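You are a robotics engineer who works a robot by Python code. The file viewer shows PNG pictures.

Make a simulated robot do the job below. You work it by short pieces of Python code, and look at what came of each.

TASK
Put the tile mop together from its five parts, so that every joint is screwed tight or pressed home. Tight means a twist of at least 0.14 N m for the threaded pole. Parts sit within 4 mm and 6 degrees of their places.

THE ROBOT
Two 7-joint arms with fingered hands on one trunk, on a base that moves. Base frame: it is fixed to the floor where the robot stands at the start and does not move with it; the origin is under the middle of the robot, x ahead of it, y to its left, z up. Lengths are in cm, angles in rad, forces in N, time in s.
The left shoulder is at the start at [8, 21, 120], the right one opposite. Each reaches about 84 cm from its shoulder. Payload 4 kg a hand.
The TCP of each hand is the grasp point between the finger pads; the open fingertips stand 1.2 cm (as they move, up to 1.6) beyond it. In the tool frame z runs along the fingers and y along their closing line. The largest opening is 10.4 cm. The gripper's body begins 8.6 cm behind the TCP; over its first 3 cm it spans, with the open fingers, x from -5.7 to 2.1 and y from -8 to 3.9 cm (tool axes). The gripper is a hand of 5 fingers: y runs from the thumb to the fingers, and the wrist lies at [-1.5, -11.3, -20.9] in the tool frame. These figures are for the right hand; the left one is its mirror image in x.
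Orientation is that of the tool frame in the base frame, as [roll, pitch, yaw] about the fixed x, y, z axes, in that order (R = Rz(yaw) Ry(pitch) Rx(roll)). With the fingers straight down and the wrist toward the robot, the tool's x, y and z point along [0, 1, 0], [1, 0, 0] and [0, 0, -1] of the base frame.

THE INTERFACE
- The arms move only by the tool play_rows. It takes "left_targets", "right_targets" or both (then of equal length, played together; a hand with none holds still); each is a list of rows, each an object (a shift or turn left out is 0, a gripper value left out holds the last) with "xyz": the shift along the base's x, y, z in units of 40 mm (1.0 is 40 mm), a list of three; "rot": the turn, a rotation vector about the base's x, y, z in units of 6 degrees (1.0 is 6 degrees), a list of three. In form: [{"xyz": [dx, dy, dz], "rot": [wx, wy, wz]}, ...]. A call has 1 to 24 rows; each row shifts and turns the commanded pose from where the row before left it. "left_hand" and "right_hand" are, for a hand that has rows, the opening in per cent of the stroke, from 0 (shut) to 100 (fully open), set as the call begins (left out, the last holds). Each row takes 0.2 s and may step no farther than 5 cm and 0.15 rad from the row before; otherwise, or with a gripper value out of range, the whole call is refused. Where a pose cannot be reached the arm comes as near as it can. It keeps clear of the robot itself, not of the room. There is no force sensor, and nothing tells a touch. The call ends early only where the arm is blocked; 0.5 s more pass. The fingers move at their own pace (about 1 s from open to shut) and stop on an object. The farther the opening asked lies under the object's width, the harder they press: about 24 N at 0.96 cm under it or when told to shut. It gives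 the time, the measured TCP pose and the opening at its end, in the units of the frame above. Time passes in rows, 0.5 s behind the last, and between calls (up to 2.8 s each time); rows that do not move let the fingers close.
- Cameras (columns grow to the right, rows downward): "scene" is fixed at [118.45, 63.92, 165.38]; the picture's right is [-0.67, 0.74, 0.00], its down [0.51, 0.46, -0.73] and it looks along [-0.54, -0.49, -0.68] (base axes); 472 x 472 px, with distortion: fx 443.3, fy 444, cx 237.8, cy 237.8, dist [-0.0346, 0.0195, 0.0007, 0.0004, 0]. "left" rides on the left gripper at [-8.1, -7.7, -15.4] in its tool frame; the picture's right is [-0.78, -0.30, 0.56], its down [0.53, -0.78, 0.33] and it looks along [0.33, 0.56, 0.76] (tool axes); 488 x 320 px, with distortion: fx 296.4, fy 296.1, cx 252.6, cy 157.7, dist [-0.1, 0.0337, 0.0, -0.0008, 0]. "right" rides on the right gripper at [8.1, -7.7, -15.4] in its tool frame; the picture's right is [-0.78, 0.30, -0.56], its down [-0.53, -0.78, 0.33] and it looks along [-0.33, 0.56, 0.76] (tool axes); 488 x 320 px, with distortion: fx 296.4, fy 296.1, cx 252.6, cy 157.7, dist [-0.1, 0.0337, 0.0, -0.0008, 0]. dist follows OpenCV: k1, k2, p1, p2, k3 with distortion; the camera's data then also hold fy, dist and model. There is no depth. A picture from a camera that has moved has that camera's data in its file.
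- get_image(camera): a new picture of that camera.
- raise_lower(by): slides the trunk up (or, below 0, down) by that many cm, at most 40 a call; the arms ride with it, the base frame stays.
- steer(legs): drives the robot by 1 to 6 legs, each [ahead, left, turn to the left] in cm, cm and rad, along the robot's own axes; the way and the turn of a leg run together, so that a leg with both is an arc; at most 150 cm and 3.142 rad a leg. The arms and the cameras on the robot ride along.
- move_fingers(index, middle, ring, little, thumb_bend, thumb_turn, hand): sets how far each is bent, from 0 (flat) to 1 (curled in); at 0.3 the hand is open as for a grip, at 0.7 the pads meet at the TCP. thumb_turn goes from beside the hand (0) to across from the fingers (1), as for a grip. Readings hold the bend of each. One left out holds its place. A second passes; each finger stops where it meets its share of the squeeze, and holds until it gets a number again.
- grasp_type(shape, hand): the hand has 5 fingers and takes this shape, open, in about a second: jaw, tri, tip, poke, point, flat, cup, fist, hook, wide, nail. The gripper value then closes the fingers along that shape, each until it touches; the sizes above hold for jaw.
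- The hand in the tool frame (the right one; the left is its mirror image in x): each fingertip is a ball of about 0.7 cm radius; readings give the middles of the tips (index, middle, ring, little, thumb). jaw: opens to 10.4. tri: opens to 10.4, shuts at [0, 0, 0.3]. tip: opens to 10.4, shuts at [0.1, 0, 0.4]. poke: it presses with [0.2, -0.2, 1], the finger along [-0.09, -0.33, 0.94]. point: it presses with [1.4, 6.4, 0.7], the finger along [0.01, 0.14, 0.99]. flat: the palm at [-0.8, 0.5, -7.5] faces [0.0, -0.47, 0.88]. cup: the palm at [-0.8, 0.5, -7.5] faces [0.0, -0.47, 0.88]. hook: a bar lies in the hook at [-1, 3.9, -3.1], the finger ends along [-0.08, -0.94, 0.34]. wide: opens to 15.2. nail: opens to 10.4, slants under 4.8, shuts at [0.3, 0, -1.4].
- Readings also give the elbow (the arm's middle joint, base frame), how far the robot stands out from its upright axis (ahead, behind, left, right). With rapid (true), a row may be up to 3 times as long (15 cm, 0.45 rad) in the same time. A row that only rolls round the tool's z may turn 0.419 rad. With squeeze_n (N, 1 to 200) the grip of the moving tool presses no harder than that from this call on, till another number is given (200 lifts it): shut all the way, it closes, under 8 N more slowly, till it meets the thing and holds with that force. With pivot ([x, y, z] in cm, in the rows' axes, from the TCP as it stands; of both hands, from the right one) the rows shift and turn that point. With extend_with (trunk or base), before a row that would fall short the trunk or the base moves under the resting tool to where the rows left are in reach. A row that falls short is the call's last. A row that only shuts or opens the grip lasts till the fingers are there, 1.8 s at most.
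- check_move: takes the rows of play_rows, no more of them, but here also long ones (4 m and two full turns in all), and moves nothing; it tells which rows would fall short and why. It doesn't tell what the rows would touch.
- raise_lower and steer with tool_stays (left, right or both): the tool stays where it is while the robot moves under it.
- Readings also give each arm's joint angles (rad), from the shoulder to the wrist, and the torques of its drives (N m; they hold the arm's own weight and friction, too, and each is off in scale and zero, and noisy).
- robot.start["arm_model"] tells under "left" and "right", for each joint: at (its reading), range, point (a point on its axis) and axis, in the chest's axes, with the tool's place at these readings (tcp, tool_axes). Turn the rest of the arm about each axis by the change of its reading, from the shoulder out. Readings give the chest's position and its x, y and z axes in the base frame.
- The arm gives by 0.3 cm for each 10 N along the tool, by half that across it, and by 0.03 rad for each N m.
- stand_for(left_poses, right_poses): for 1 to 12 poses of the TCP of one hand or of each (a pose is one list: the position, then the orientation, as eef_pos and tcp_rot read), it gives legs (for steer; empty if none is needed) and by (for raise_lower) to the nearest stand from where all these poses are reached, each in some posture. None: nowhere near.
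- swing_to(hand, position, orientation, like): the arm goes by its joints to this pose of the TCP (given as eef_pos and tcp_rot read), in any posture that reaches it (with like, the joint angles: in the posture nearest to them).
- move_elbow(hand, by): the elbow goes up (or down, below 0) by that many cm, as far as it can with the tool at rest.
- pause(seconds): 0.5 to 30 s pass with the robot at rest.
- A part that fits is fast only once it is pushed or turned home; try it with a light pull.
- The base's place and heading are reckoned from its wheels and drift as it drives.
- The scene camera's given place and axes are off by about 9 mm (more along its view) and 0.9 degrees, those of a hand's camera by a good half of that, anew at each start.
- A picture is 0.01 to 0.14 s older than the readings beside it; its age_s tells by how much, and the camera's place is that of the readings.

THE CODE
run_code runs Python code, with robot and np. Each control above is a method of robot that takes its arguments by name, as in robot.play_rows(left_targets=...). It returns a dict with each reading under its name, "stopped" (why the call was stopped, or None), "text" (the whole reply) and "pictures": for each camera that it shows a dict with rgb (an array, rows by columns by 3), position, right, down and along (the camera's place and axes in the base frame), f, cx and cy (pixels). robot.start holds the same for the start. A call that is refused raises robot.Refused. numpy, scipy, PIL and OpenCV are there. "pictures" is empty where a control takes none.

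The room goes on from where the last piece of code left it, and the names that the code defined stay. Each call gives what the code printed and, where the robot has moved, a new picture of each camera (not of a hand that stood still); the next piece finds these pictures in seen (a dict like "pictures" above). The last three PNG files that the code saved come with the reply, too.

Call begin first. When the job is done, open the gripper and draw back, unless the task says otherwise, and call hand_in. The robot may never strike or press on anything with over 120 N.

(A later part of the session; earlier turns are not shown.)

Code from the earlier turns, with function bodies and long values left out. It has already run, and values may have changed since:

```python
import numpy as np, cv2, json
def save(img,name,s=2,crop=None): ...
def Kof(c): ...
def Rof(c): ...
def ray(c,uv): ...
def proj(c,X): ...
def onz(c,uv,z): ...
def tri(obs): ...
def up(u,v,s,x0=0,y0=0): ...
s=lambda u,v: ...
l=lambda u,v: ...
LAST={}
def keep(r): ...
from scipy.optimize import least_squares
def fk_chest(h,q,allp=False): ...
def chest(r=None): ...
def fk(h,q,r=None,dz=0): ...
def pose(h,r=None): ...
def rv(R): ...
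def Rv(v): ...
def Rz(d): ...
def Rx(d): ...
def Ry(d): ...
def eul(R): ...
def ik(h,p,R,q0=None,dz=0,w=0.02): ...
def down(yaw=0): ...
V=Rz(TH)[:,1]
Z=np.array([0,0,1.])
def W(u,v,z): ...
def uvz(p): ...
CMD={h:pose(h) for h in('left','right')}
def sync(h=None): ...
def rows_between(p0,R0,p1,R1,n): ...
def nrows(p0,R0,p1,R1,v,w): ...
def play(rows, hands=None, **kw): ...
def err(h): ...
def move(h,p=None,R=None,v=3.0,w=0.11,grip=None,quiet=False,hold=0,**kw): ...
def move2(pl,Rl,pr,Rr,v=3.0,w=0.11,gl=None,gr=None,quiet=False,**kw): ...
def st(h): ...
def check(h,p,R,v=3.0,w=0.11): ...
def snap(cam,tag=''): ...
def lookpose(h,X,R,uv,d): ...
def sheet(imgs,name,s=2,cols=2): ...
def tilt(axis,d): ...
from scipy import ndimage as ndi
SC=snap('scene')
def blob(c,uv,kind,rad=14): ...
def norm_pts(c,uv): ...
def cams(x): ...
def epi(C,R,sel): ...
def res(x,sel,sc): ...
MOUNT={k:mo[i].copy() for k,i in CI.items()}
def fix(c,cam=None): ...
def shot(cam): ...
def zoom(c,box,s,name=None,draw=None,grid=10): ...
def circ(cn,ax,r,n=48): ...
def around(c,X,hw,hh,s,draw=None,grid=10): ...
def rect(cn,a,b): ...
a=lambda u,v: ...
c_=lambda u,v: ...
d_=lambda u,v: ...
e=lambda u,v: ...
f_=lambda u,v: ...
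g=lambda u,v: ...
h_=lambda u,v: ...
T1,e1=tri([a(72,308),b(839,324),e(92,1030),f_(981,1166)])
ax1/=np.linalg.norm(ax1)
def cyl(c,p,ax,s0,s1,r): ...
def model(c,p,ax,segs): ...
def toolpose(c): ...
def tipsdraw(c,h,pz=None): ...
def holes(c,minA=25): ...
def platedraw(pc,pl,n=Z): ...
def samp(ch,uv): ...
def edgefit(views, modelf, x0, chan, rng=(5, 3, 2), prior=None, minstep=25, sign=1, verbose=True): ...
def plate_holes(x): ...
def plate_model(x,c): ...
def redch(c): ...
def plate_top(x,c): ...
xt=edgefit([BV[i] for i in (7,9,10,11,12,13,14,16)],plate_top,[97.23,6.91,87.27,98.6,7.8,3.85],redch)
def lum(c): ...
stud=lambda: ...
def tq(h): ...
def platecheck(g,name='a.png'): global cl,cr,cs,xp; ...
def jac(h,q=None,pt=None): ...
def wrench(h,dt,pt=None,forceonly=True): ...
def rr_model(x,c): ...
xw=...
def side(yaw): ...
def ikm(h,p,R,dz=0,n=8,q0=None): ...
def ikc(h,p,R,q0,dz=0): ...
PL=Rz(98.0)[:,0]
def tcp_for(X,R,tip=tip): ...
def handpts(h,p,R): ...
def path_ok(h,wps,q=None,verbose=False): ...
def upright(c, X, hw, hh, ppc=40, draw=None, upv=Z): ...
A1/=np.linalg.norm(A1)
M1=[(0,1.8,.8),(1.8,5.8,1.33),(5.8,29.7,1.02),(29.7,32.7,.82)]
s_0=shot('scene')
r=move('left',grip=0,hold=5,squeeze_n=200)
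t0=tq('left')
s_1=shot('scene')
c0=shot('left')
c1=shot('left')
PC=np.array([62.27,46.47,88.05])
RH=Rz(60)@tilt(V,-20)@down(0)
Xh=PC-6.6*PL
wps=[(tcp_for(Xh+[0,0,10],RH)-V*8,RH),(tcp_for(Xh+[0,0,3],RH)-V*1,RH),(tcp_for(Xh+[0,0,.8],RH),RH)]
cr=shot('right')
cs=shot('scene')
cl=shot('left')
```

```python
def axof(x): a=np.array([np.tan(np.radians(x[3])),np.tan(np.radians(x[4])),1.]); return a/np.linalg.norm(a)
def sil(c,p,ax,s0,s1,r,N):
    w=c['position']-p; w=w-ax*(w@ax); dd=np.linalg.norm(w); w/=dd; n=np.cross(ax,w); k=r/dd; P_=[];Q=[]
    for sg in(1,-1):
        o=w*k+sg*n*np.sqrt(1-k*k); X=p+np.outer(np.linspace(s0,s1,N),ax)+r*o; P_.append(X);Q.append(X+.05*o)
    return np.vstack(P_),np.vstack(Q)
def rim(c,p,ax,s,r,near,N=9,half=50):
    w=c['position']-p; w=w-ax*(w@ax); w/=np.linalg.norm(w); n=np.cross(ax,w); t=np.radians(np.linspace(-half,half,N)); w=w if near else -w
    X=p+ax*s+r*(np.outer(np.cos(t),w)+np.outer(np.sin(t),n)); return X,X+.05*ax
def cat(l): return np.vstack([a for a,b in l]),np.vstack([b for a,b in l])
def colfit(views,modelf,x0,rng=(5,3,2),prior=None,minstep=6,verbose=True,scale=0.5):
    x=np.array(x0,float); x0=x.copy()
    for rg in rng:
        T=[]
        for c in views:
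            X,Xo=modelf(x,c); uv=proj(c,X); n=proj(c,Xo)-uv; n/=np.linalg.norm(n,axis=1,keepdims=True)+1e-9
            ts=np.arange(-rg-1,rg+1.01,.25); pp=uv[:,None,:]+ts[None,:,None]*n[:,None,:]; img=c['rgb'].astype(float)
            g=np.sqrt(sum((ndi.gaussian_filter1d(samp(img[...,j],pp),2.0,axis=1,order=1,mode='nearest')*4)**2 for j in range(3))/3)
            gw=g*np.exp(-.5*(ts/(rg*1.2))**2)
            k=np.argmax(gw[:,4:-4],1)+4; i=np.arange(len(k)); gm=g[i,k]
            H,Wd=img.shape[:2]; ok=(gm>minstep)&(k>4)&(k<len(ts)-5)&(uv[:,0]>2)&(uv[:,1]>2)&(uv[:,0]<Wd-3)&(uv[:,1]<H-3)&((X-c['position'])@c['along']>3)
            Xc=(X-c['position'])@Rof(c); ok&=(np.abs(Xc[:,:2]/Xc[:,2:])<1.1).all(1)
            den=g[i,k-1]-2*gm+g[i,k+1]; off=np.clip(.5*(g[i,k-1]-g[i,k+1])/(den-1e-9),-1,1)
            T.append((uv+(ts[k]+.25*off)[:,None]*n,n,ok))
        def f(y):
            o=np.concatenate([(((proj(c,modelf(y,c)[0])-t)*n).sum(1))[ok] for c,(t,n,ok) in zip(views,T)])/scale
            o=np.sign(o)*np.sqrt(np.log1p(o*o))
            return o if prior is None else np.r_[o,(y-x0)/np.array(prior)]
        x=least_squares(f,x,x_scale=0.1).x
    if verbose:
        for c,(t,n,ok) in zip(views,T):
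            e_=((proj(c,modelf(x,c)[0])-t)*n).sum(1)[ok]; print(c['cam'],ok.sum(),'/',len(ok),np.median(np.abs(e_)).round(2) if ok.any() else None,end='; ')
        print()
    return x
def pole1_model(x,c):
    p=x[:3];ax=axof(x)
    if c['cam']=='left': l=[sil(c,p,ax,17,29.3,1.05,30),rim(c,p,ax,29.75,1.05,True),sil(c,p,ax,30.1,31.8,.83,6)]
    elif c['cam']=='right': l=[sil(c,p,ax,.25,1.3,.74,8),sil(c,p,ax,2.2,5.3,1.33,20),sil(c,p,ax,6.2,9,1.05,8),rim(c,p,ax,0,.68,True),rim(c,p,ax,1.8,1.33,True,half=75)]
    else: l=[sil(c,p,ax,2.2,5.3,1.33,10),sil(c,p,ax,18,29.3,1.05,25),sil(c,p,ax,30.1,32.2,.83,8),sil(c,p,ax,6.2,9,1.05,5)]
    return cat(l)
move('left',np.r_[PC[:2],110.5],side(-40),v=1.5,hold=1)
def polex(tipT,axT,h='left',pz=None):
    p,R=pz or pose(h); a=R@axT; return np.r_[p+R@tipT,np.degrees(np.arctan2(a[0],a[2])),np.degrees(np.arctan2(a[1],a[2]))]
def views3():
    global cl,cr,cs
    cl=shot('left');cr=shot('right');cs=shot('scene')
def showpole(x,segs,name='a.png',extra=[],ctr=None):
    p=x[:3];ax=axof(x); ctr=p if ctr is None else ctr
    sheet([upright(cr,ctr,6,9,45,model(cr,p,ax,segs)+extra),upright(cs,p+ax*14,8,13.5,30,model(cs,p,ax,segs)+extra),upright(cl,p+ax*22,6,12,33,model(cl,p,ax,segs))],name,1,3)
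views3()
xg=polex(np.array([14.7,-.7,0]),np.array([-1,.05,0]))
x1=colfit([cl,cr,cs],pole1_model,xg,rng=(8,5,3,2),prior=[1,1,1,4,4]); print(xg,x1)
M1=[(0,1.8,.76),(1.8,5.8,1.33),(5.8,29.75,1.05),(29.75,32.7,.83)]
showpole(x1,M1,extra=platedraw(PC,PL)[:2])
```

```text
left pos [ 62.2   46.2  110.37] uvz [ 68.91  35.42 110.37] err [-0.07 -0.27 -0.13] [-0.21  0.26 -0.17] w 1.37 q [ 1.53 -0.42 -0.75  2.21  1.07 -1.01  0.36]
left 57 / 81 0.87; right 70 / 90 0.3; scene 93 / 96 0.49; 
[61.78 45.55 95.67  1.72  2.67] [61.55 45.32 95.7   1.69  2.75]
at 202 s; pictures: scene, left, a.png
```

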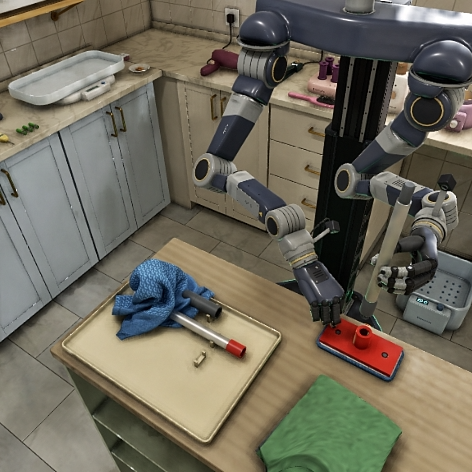

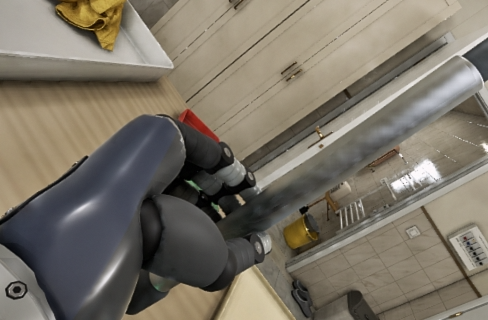

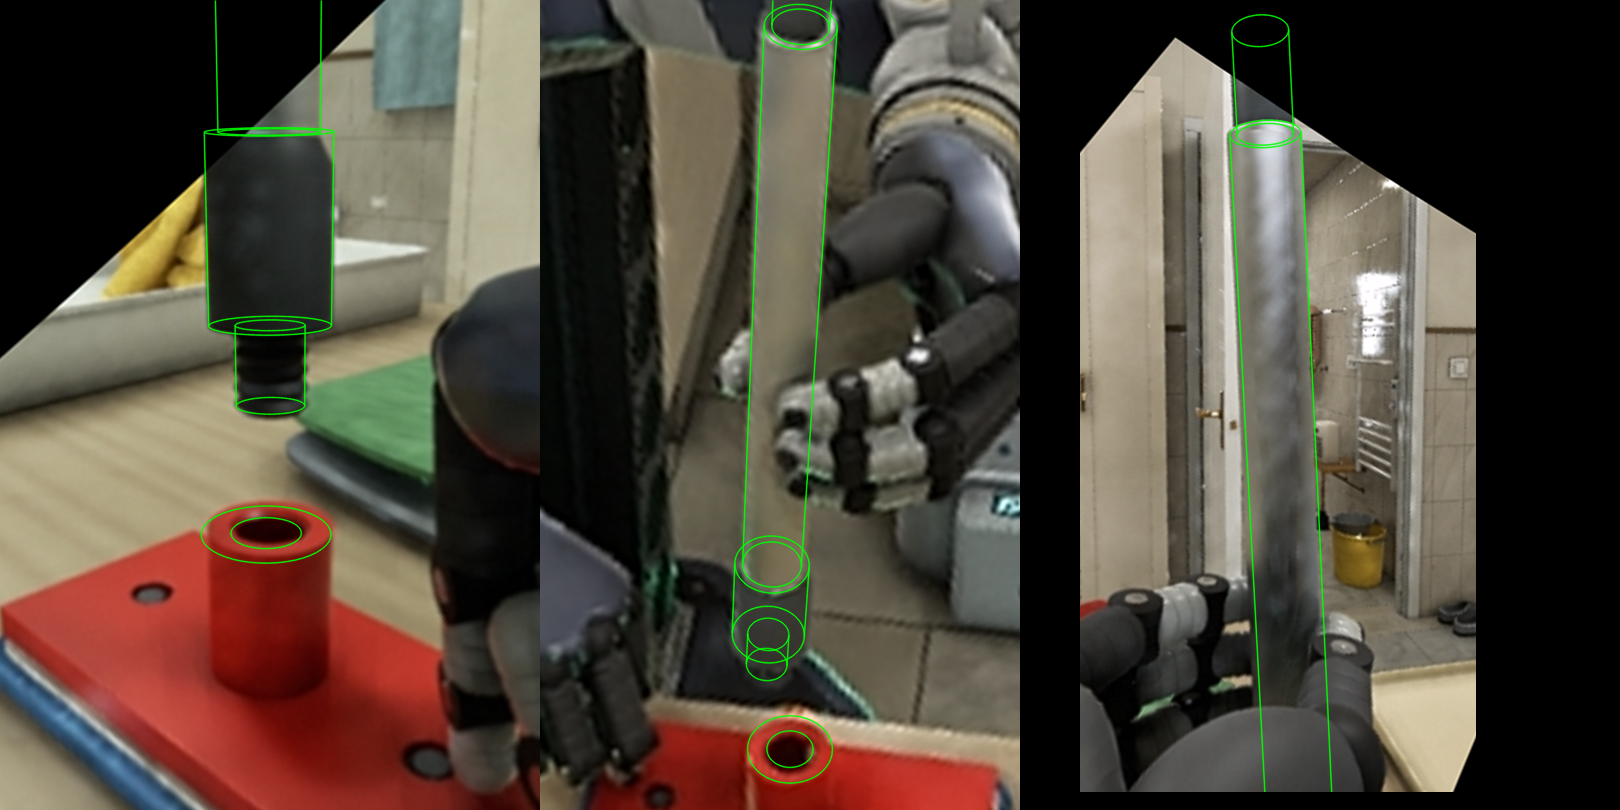

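```python
def arc(h,ctr,deg,dz=0,step=6.,axis=Z):
    p0,R0=CMD[h]; n=max(1,int(np.ceil(abs(deg)/step))); rows=[]; pp=p0
    for k in range(1,n+1):
        Rk=Rv(np.array(axis)*np.radians(deg*k/n)); p=np.array(ctr)+Rk@(p0-ctr)+np.array(axis)*dz*k/n
        rows.append({'xyz':list(map(float,(p-pp)/4)),'rot':list(map(float,np.array(axis)*deg/n/6))}); pp=p
    return rows
HOLD=[{'xyz':[0,0,0],'rot':[0,0,0]}]
def avgpose(c):
    p1,R1=toolpose(c); p2,R2=c['poses'][c['cam']]; return (p1+p2)/2,Rv(rv(R2@R1.T)/2)@R1
SETS=[(cl,cr,cs)]
for k in range(2):
    play({'left':arc('left',CMD['left'][0],-38,step=5)+HOLD}); st('left'); print(uvz(LAST['left_elbow']))
    views3(); SETS.append((cl,cr,cs))
def inhand_fit(SETS,modelf,y0,use=('left','right','scene'),rng=(6,4,2.5)):
    vs=[]
    for a_,b_,c_ in SETS:
        for c in (a_,b_,c_):
            if c['cam'] in use: d=dict(c); d['hp']=toolpose(a_); vs.append(d)
    def mf(y,c):
        x=polex(y[:3],np.array([-1,y[3]/57.3,y[4]/57.3]),pz=c['hp'])
        if c['cam']=='scene': x=x+np.r_[y[5:8],y[8:10]]
        return modelf(x,c)
    return colfit(vs,mf,np.r_[y0,np.zeros(5)],rng=rng,prior=[1,1,1,4,4,.4,.4,.2,.5,.5])
y1=inhand_fit(SETS,pole1_model,[14.7,-.7,0,2.9,0]); print(y1)
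y1b=inhand_fit(SETS,pole1_model,[14.7,-.7,0,2.9,0],use=('left','right')); print(y1b)
ims=[]
for a_,b_,c_ in SETS:
    x=polex(y1[:3],np.array([-1,y1[3]/57.3,y1[4]/57.3]),pz=toolpose(a_)); p=x[:3];ax=axof(x)
    ims+=[upright(b_,p+[0,0,2],4,7,45,model(b_,p,ax,M1)),upright(c_,p+ax*16,6,15,21,model(c_,p,ax,M1)),upright(a_,p+ax*22,6,12,26,model(a_,p,ax,M1))]
sheet(ims,'a.png',1,5)
```

```text
left pos [ 62.08  46.03 110.47] uvz [ 68.76  35.27 110.47] err [-0.19 -0.44 -0.03] [0.01 0.16 0.06] w 1.4 q [ 1.44  0.3  -0.79  1.75  1.69 -1.32  0.4 ]
[30.2  38.91 96.2 ]
left pos [ 62.08  46.03 110.46] uvz [ 68.76  35.27 110.46] err [-0.19 -0.44 -0.04] [-0.   -0.16 -0.03] w 1.4 q [ 1.05  0.8  -0.78  1.11  2.13 -1.74  0.14]
[ 39.69  49.82 103.15]
left 52 / 81 1.27; right 73 / 90 0.43; scene 95 / 96 0.29; left 69 / 81 0.95; right 66 / 90 1.06; scene 93 / 96 0.23; left 71 / 81 0.75; right 68 / 90 0.81; scene 86 / 96 0.25; 
[14.74 -0.92  0.15  3.13 -1.26  1.19  0.41  0.08  0.69 -0.83]
left 51 / 81 1.45; right 74 / 90 0.41; left 71 / 81 0.9; right 69 / 90 1.34; left 71 / 81 0.7; right 68 / 90 0.61; 
[14.72 -0.94  0.14  3.32 -1.03  0.    0.    0.    0.    0.  ]
at 207 s; pictures: scene, left, a.png
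```

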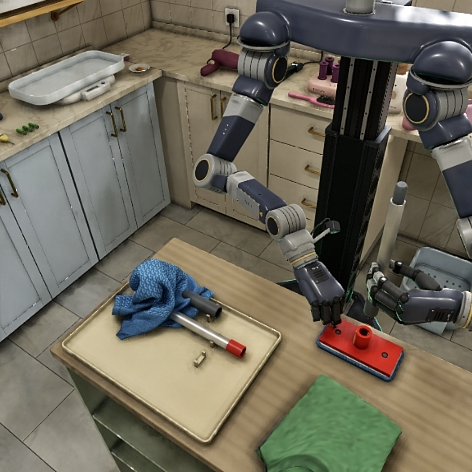

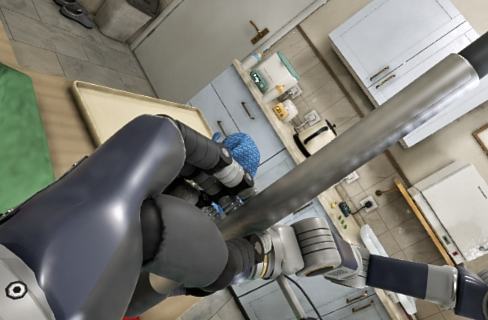

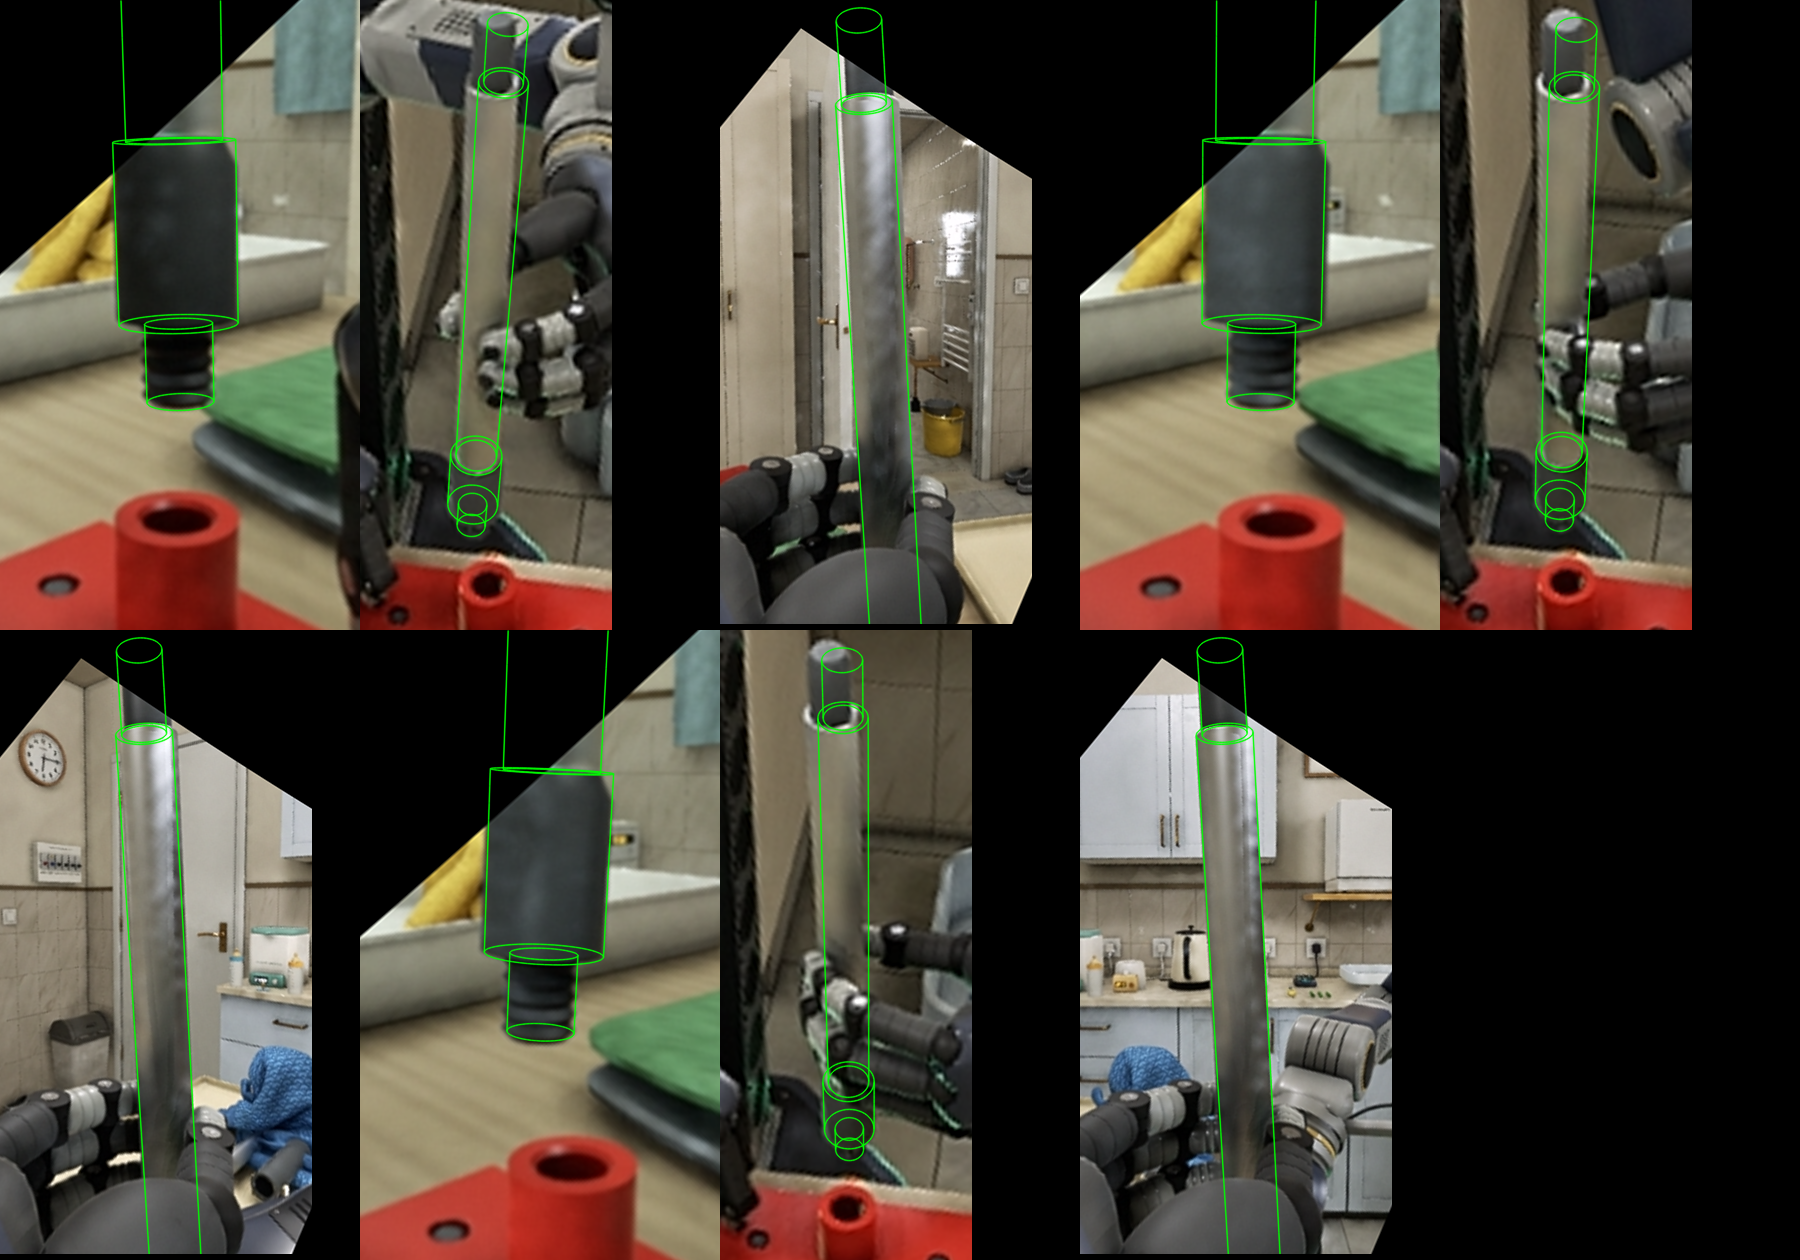

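```python
def pole1_modelr(x,c,rr):
    p=x[:3];ax=axof(x); rt,rc,rh,rs,Lt=rr
    if c['cam']=='left': l=[sil(c,p,ax,17.5,29.3,rt,30),rim(c,p,ax,Lt,rt,True),sil(c,p,ax,30.3,31.8,rs,6)]
    elif c['cam']=='right': l=[sil(c,p,ax,.25,1.3,rh,8),sil(c,p,ax,2.2,5.0,rc,20),rim(c,p,ax,0,.68,True),rim(c,p,ax,1.8,rc,True,half=75)]
    else: l=[sil(c,p,ax,2.2,5.0,rc,10),sil(c,p,ax,19,29.3,rt,25),sil(c,p,ax,30.3,32.2,rs,8),sil(c,p,ax,6.2,9,rt,5),rim(c,p,ax,Lt,rt,True,5)]
    return cat(l)
vs=[]
for a_,b_,c_ in SETS:
    for c in (a_,b_): d=dict(c); d['hp']=toolpose(a_); d['k']=len(vs)//2; vs.append(d)
def mf(y,c):
    x=polex(y[:3],np.array([-1,y[3]/57.3,y[4]/57.3]),pz=c['hp'])
    if c['cam']=='right': x=x+np.r_[y[10+3*c['k']:13+3*c['k']],0,0]
    return pole1_modelr(x,c,y[5:10])
y=colfit(vs,mf,np.r_[14.7,-.85,.1,3,-1,1.1,1.33,.78,.83,29.75,np.zeros(9)],rng=(4,3,2),prior=[1,1,1,4,4,.03,.05,.1,.1,.2]+[.04]*9); print(y)
YT=y[:5].copy(); RR1=y[5:10].copy()
# scene recalibration: move the model instead of the camera, then invert
sv=[]
for a_,b_,c_ in SETS: d=dict(c_); d['x']=polex(YT[:3],np.array([-1,YT[3]/57.3,YT[4]/57.3]),pz=toolpose(a_)); sv.append(d)
d=dict(fix(SC)); d['x']=None; sv.append(d)
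def smf(y,c):
    if c['x'] is not None: A_,B_=pole1_modelr(c['x'],c,RR1)
    else:
        A_,B_=cat([rr_model(xw+[0,0,.1,0,0,0],c),plate_model(np.r_[xt[:3]+[0,0,.1],0,0,xt[3],7.8,3.81,0],c)])
    Rm=Rv(np.radians(y[3:6])); o=c['position']; return (A_-o)@Rm.T+o+y[:3],(B_-o)@Rm.T+o+y[:3]
ys=colfit(sv,smf,np.zeros(6),rng=(4,3,2,1.5),prior=[1.5,1.5,1.5,1,1,1]); print(ys)
```

```text
left 53 / 81 1.09; right 66 / 74 0.23; left 70 / 81 0.56; right 62 / 74 0.1; left 60 / 81 0.33; right 61 / 74 0.14; 
[14.78 -0.87  0.13  2.98 -1.02  1.13  1.36  0.76  0.78 29.75  0.01  0.03  0.01  0.03 -0.03  0.03 -0.1   0.02 -0.06]
scene 101 / 101 0.28; scene 95 / 101 0.27; scene 87 / 101 0.27; scene 223 / 224 0.18; 
[-0.35 -0.98  0.7   0.76 -0.33 -0.  ]
at 207 s; pictures: none, as the robot has not moved
```

```python
def apply_scene(ys):
    c=fix(SC); Rm=Rv(np.radians(ys[3:6])); Rn=Rm.T@Rof(c); pn=c['position']-Rm.T@ys[:3]; R0=Rof(SC)
    MOUNT['scene']=np.r_[R0.T@(pn-SC['position']),rv(R0.T@Rn)]; print(MOUNT['scene'][:3],np.degrees(MOUNT['scene'][3:]))
apply_scene(ys)
play({'left':arc('left',CMD['left'][0],76,step=5)})
tR0=tq('right')
for k in range(6):
    move('right',CMD['right'][0]+[0,0,-0.3],v=.2,hold=1,quiet=True); Fz=wrench('right',tq('right')-tR0); print('F',Fz,err('right')[0])
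    if Fz[2]<-13: break
def align(a,b):
    v=np.cross(a,b); s_=np.linalg.norm(v); return Rv(v/max(s_,1e-12)*np.arctan2(s_,a@b))
def socket_model(x,c):
    p=x[:3]; t=np.radians(np.arange(0,360,15)); o=np.c_[np.cos(t),np.sin(t),0*t]
    l=[sil(c,p,Z,-3,-.5,1.55,14),rim(c,p,Z,0,1.55,False,half=60)]
    return cat(l)
def place(x,tip,h='left'):
    # correct the commanded pose so that the part (pose x) stands upright with its tip at `tip`
    p,R=pose(h); Ra=align(axof(x),Z); pn=np.array(tip)+Ra@(p-x[:3]); return CMD[h][0]+pn-p,Ra@CMD[h][1]
views3(); x=polex(YT[:3],np.array([-1,YT[3]/57.3,YT[4]/57.3]),pz=toolpose(cl))
move('left',*place(x,np.r_[PC[:2],93.0]),v=.8,hold=1)
views3(); x=polex(YT[:3],np.array([-1,YT[3]/57.3,YT[4]/57.3]),pz=toolpose(cl))
pm1=lambda x,c:pole1_modelr(x,c,RR1)
x1=colfit([cl,cr,cs],pm1,x,rng=(4,3,2),prior=[.3,.3,.3,1,1]); so=colfit([cr,cs],socket_model,PC+[0,0,3.95],prior=[.3,.3,.3]); print(x,x1,so)
M1=[(0,1.8,.78),(1.8,5.8,1.36),(5.8,29.75,1.12),(29.75,32.7,.8)]
showpole(x1,M1,extra=[circ(so,Z,1.55),circ(so,Z,.87)])
```

```text
[ 0.13  0.27 -1.48] [ 1.57 -0.39  1.15]
F [ 0.18  0.6  -0.42] [-0.15  0.23 -0.21]
F [ 0.06  0.45 -0.66] [-0.09  0.27 -0.07]
F [ 0.48  0.45 -6.2 ] [-0.09  0.27  0.19]
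F [ 0.84 -0.19 -9.57] [-0.23  0.2   0.36]
F [  0.34  -0.21 -12.95] [-0.3   0.2   0.71]
F [  1.49   0.53 -17.27] [-0.29  0.21  1.04]
left pos [ 62.62  46.71 107.89] uvz [ 69.41  35.86 107.89] err [-0.15 -0.35  0.01] [-0.39  0.06 -0.23] w 1.39 q [ 1.47 -0.4  -0.69  2.1   1.18 -0.95  0.2 ]
left 69 / 81 0.41; right 71 / 74 0.09; scene 99 / 101 0.26; 
right 33 / 37 0.25; scene 29 / 37 0.3; 
[62.37 46.73 92.95  0.01  0.05] [62.41 46.74 93.06  0.45 -0.17] [62.27 46.38 91.99]
at 218 s; pictures: scene, right, left, a.png
```

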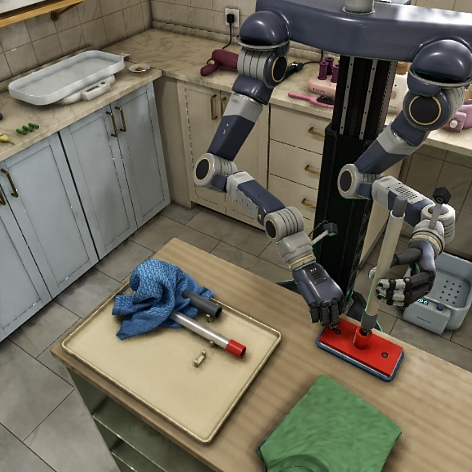

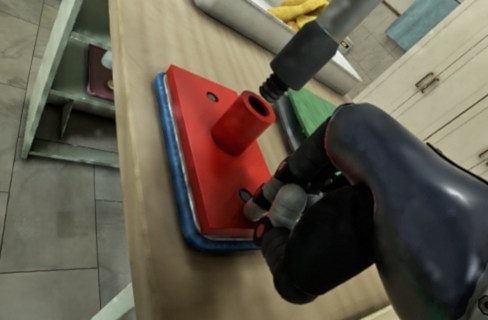

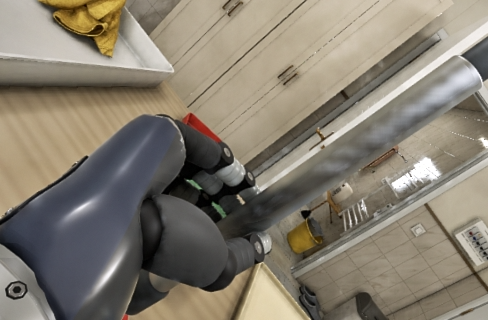

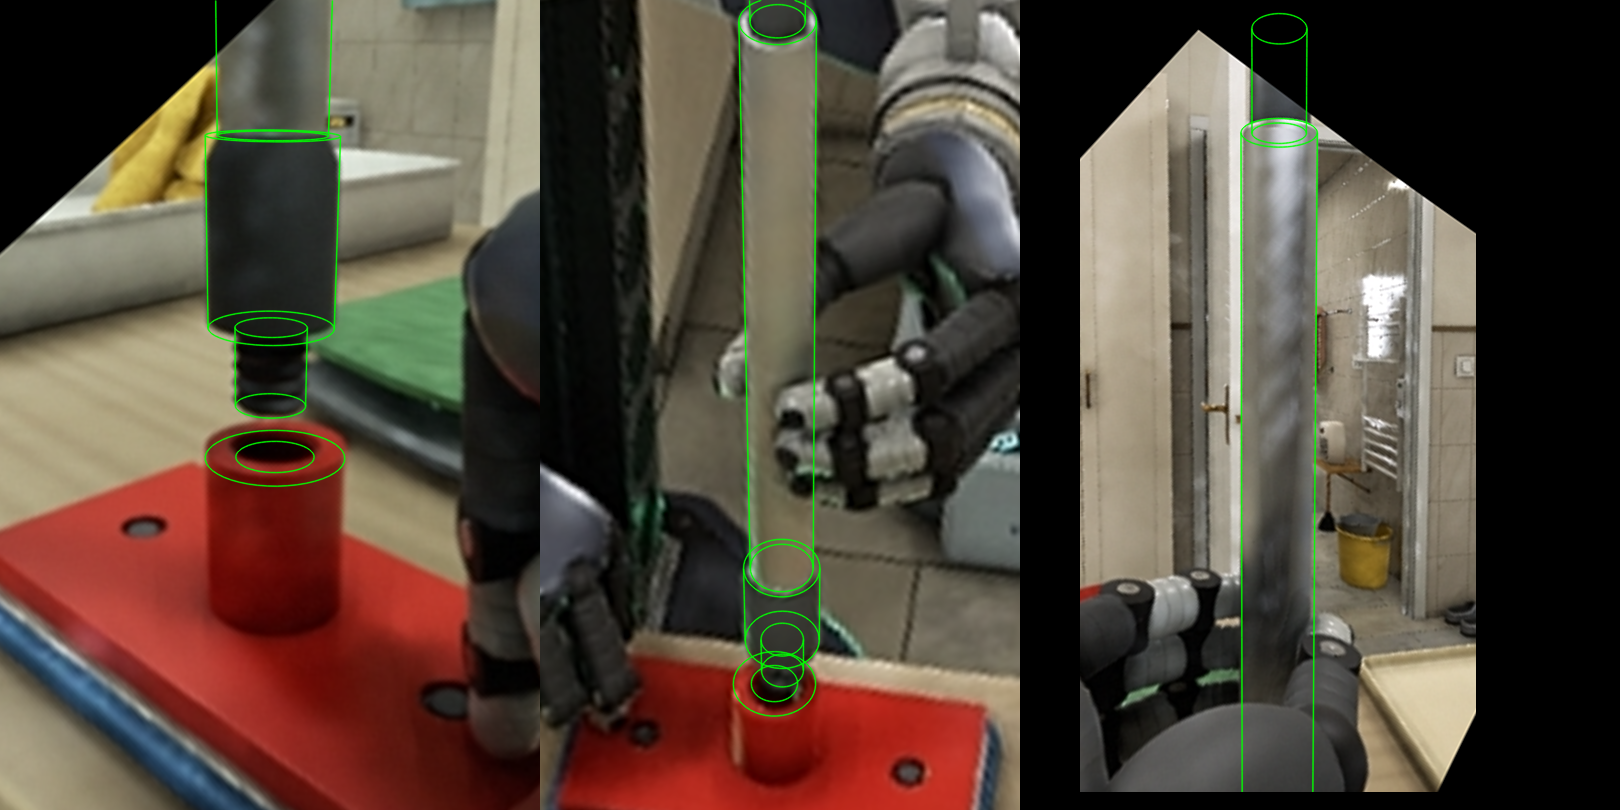

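```python
move('left',CMD['left'][0]+[-.13,-.33,-.5],Rv(np.radians([0,-.3,0]))@CMD['left'][1],v=.4,hold=1)
views3(); x=polex(YT[:3],np.array([-1,YT[3]/57.3,YT[4]/57.3]),pz=toolpose(cl))
x1=colfit([cl,cr,cs],pm1,x,rng=(4,3,2),prior=[.3,.3,.3,1,1]); so=colfit([cr,cs],socket_model,PC+[0,0,4.1],prior=[.3,.3,.1]); print(x,x1,so)
sheet([upright(cr,so,4,5,80,model(cr,x1[:3],axof(x1),M1)+[circ(so,Z,1.55)]),upright(cs,so,4,5,80,model(cs,x1[:3],axof(x1),M1)+[circ(so,Z,1.55)]),upright(cr,so,4,5,80),upright(cs,so,4,5,80)],'a.png',1,2)
```

```text
left pos [ 62.61  46.26 107.4 ] uvz [ 69.32  35.41 107.4 ] err [-0.03 -0.47  0.02] [ 0.17  0.01 -0.17] w 1.39 q [ 1.46 -0.42 -0.67  2.09  1.21 -0.95  0.15]
left 65 / 81 0.62; right 59 / 74 0.29; scene 98 / 101 0.23; 
right 36 / 37 0.33; scene 27 / 37 0.39; 
[62.5  46.34 92.39 -0.34 -0.23] [62.33 46.4  92.34 -0.34 -0.42] [62.27 46.39 92.21]
at 219 s; pictures: scene, left, a.png
```

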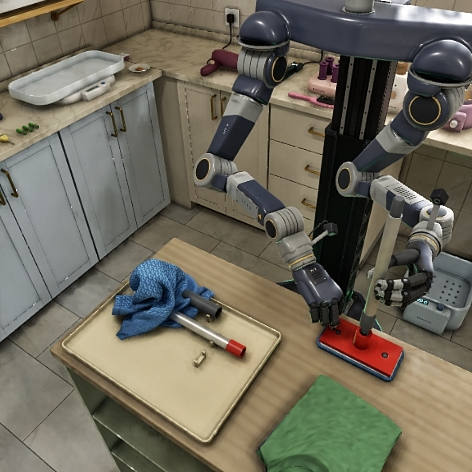

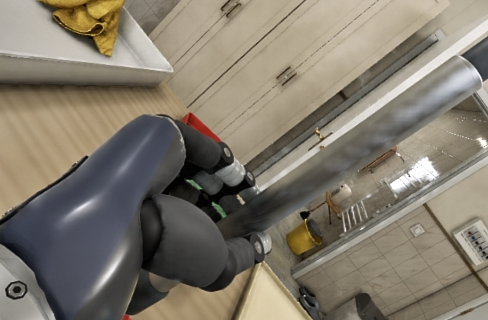

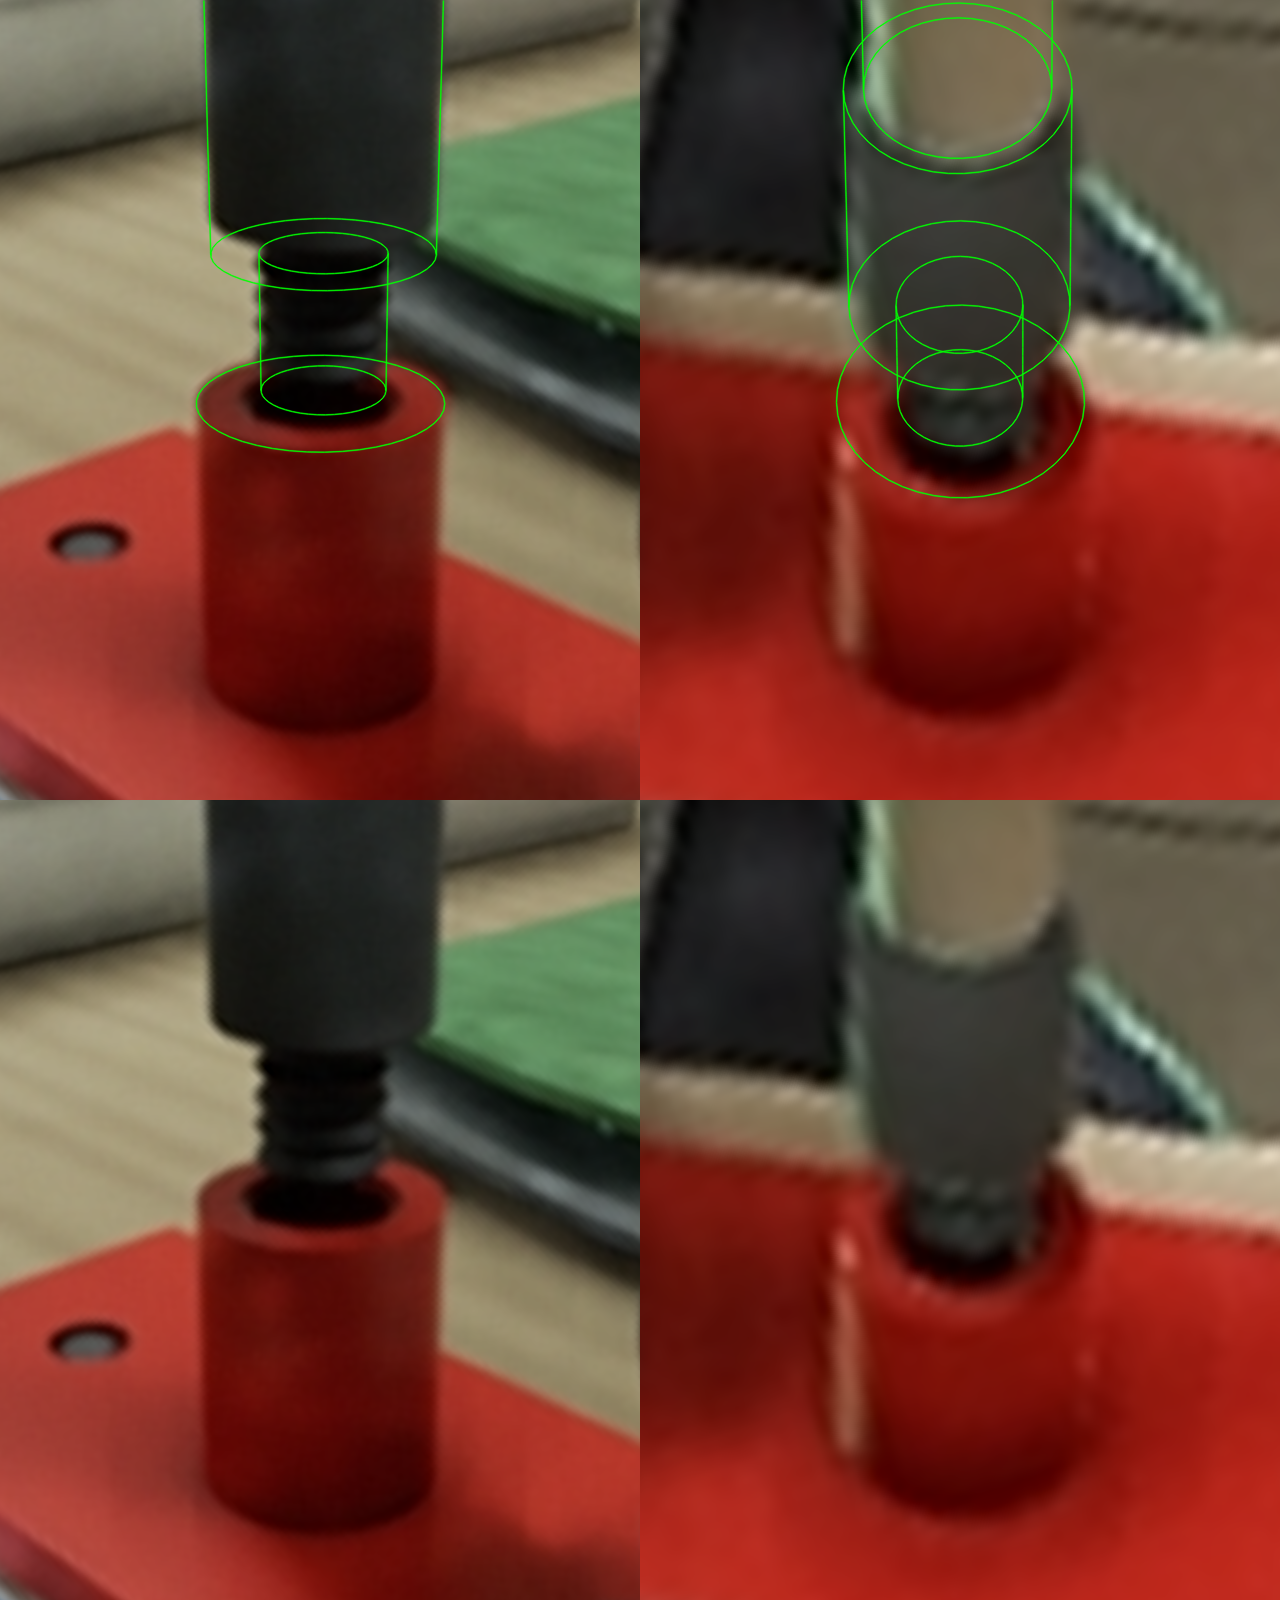

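```python
CR0=cr
def fixedview(c,ref):
    d=dict(ref); d['rgb']=c['rgb']; return d
def jointview(c=None,pp=80): return upright(fixedview(c or shot('right'),CR0),so+[0,0,1],2.5,4,pp)
tL0=tq('left'); ims=[]
for k in range(8):
    move('left',CMD['left'][0]+[0,0,-0.3],v=.15,hold=1,quiet=True); Fz=wrench('left',tq('left')-tL0); print(k,'F',Fz,err('left')[0],pose('left')[0]); ims.append(jointview())
    if Fz[2]<-3.5: break
sheet(ims,'a.png',1,4)
```

```text
0 F [ 0.6  -0.05  0.16] [-0.14 -0.31 -0.11] [ 62.5   46.42 106.97]
1 F [-0.03 -0.14 -4.31] [-0.2  -0.42  0.25] [ 62.44  46.31 107.03]
at 220 s; pictures: scene, left, a.png
```

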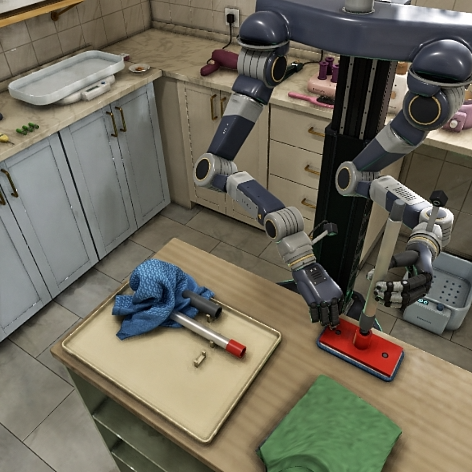

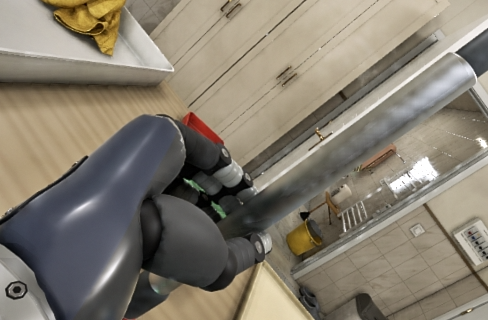

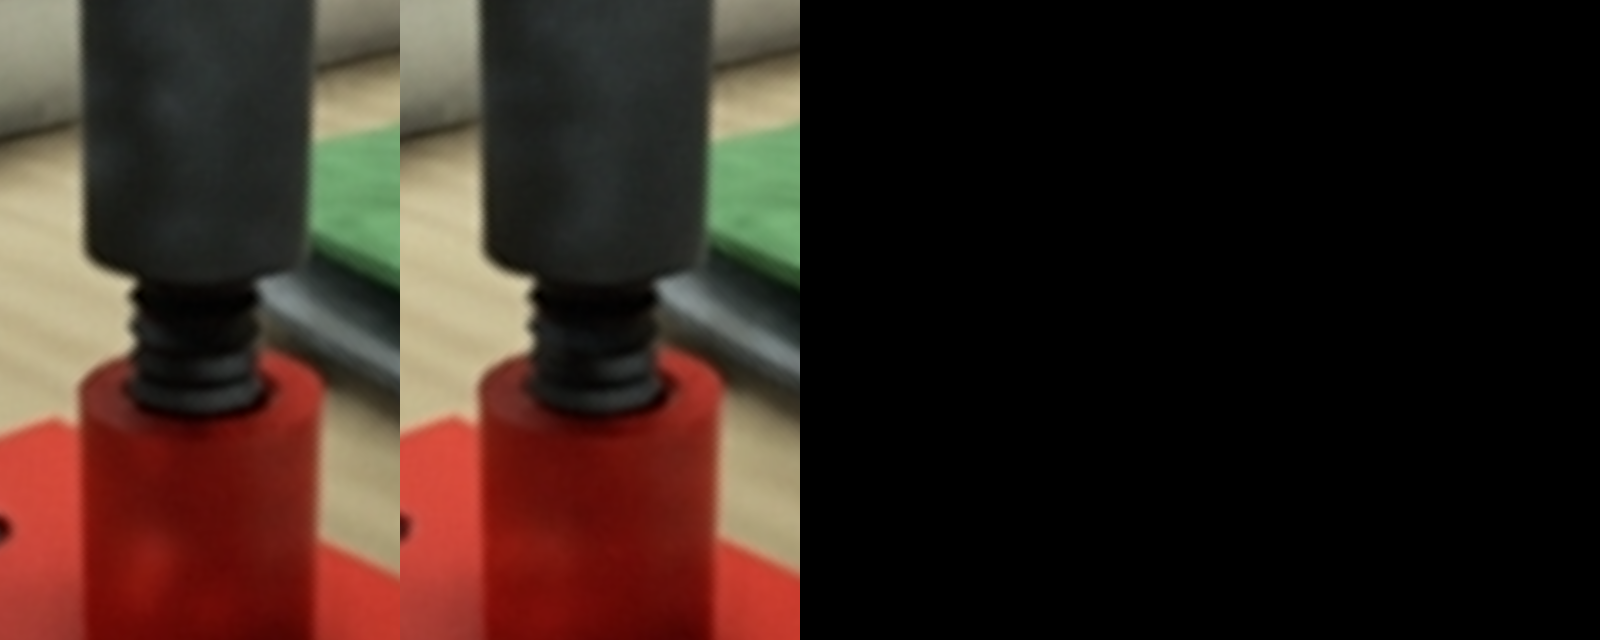

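```python
CMD['left']=(CMD['left'][0]+[-.12,-.38,0],CMD['left'][1])
ims=[jointview()]
for k in range(4):
    ctr=CMD['left'][0]+CMD['left'][1]@YT[:3]
    play({'left':arc('left',ctr,-20,dz=-.03,step=4)+HOLD}); st('left'); ims.append(jointview())
views3(); print(LAST['left_fingertips'],wrench('right',tq('right')-tR0))
x1=colfit([cl,cr,cs],pm1,np.r_[so,0,0],rng=(6,4,3,2),prior=[.3,.3,.3,2,2]); print(x1)
sheet(ims+[upright(cs,so,2.5,4,80)],'a.png',1,3)
```

```text
left pos [ 62.47  46.43 106.75] uvz [ 69.21  35.6  106.75] err [-0.04  0.1  -0.  ] [ 0.13  0.1  -0.34] w 1.4 q [ 1.45 -0.05 -0.68  1.88  1.45 -1.2   0.22]
left pos [ 62.56  46.37 106.65] uvz [ 69.29  35.53 106.65] err [ 0.07  0.06 -0.07] [ 0.3   0.01 -0.22] w 1.4 q [ 1.38  0.29 -0.75  1.6   1.75 -1.36  0.18]
left pos [ 62.47  46.43 106.57] uvz [ 69.21  35.6  106.57] err [ 0.    0.13 -0.12] [-0.   -0.05 -0.11] w 1.4 q [ 1.18  0.57 -0.75  1.27  1.98 -1.57  0.07]
left pos [ 62.59  46.47 106.69] uvz [ 69.34  35.62 106.69] err [0.15 0.17 0.03] [ 0.3  -0.13 -0.04] w 1.4 q [ 0.96  0.83 -0.78  0.9   2.13 -1.83 -0.07]
[[-0.46, 1.31, 0.24], [1.08, 1.31, 0.49], [2.83, 1.33, 0.02], [4.33, 0.88, -1.27], [0.08, -1.63, 0.23]] [  2.76   5.53 -17.56]
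left 18 / 81 0.64; right 62 / 74 0.26; scene 85 / 101 0.22; 
[62.41 46.52 92.05 -0.86  0.14]
at 226 s; pictures: scene, left, a.png
```

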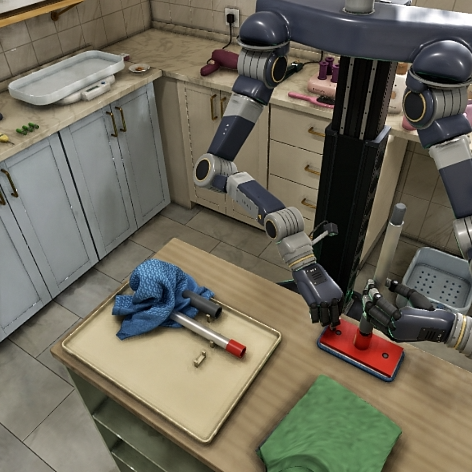

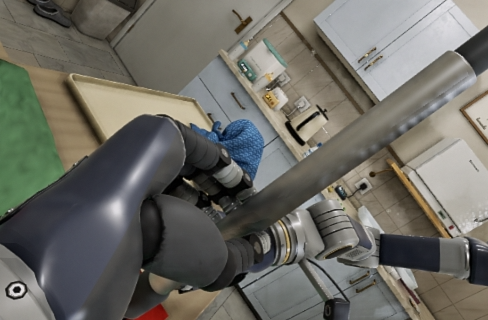

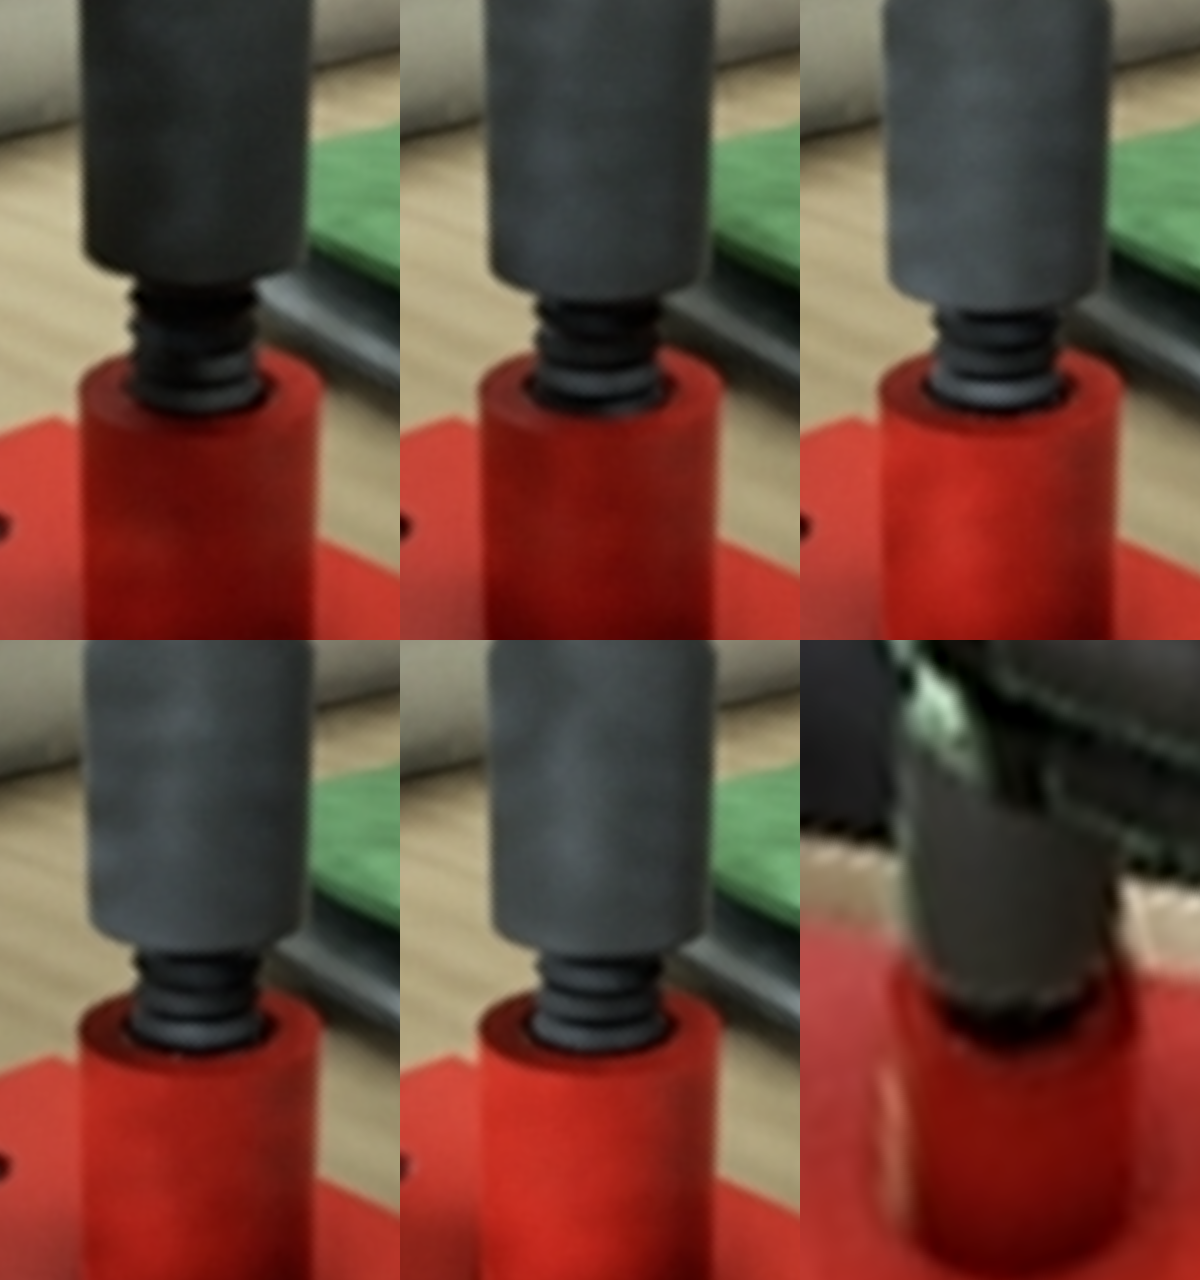

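```python
keep(robot.pause(seconds=.5)); tL0=tq('left'); ims=[jointview()]
for k in range(7):
    move('left',CMD['left'][0]+[0,0,-0.25],v=.125,hold=1,quiet=True); Fz=wrench('left',tq('left')-tL0); print(k,'F',Fz,err('left')[0],pose('left')[0]); ims.append(jointview())
    if Fz[2]<-5: break
sheet(ims,'a.png',1,4)
```

```text
0 F [ 0.53 -0.23 -0.05] [ 0.15  0.1  -0.01] [ 62.59  46.4  106.4 ]
1 F [-0.31  0.17 -4.5 ] [0.14 0.11 0.2 ] [ 62.58  46.41 106.36]
2 F [-0.16  0.13 -9.12] [0.1  0.13 0.37] [ 62.54  46.43 106.28]
at 229 s; pictures: scene, left, a.png
```

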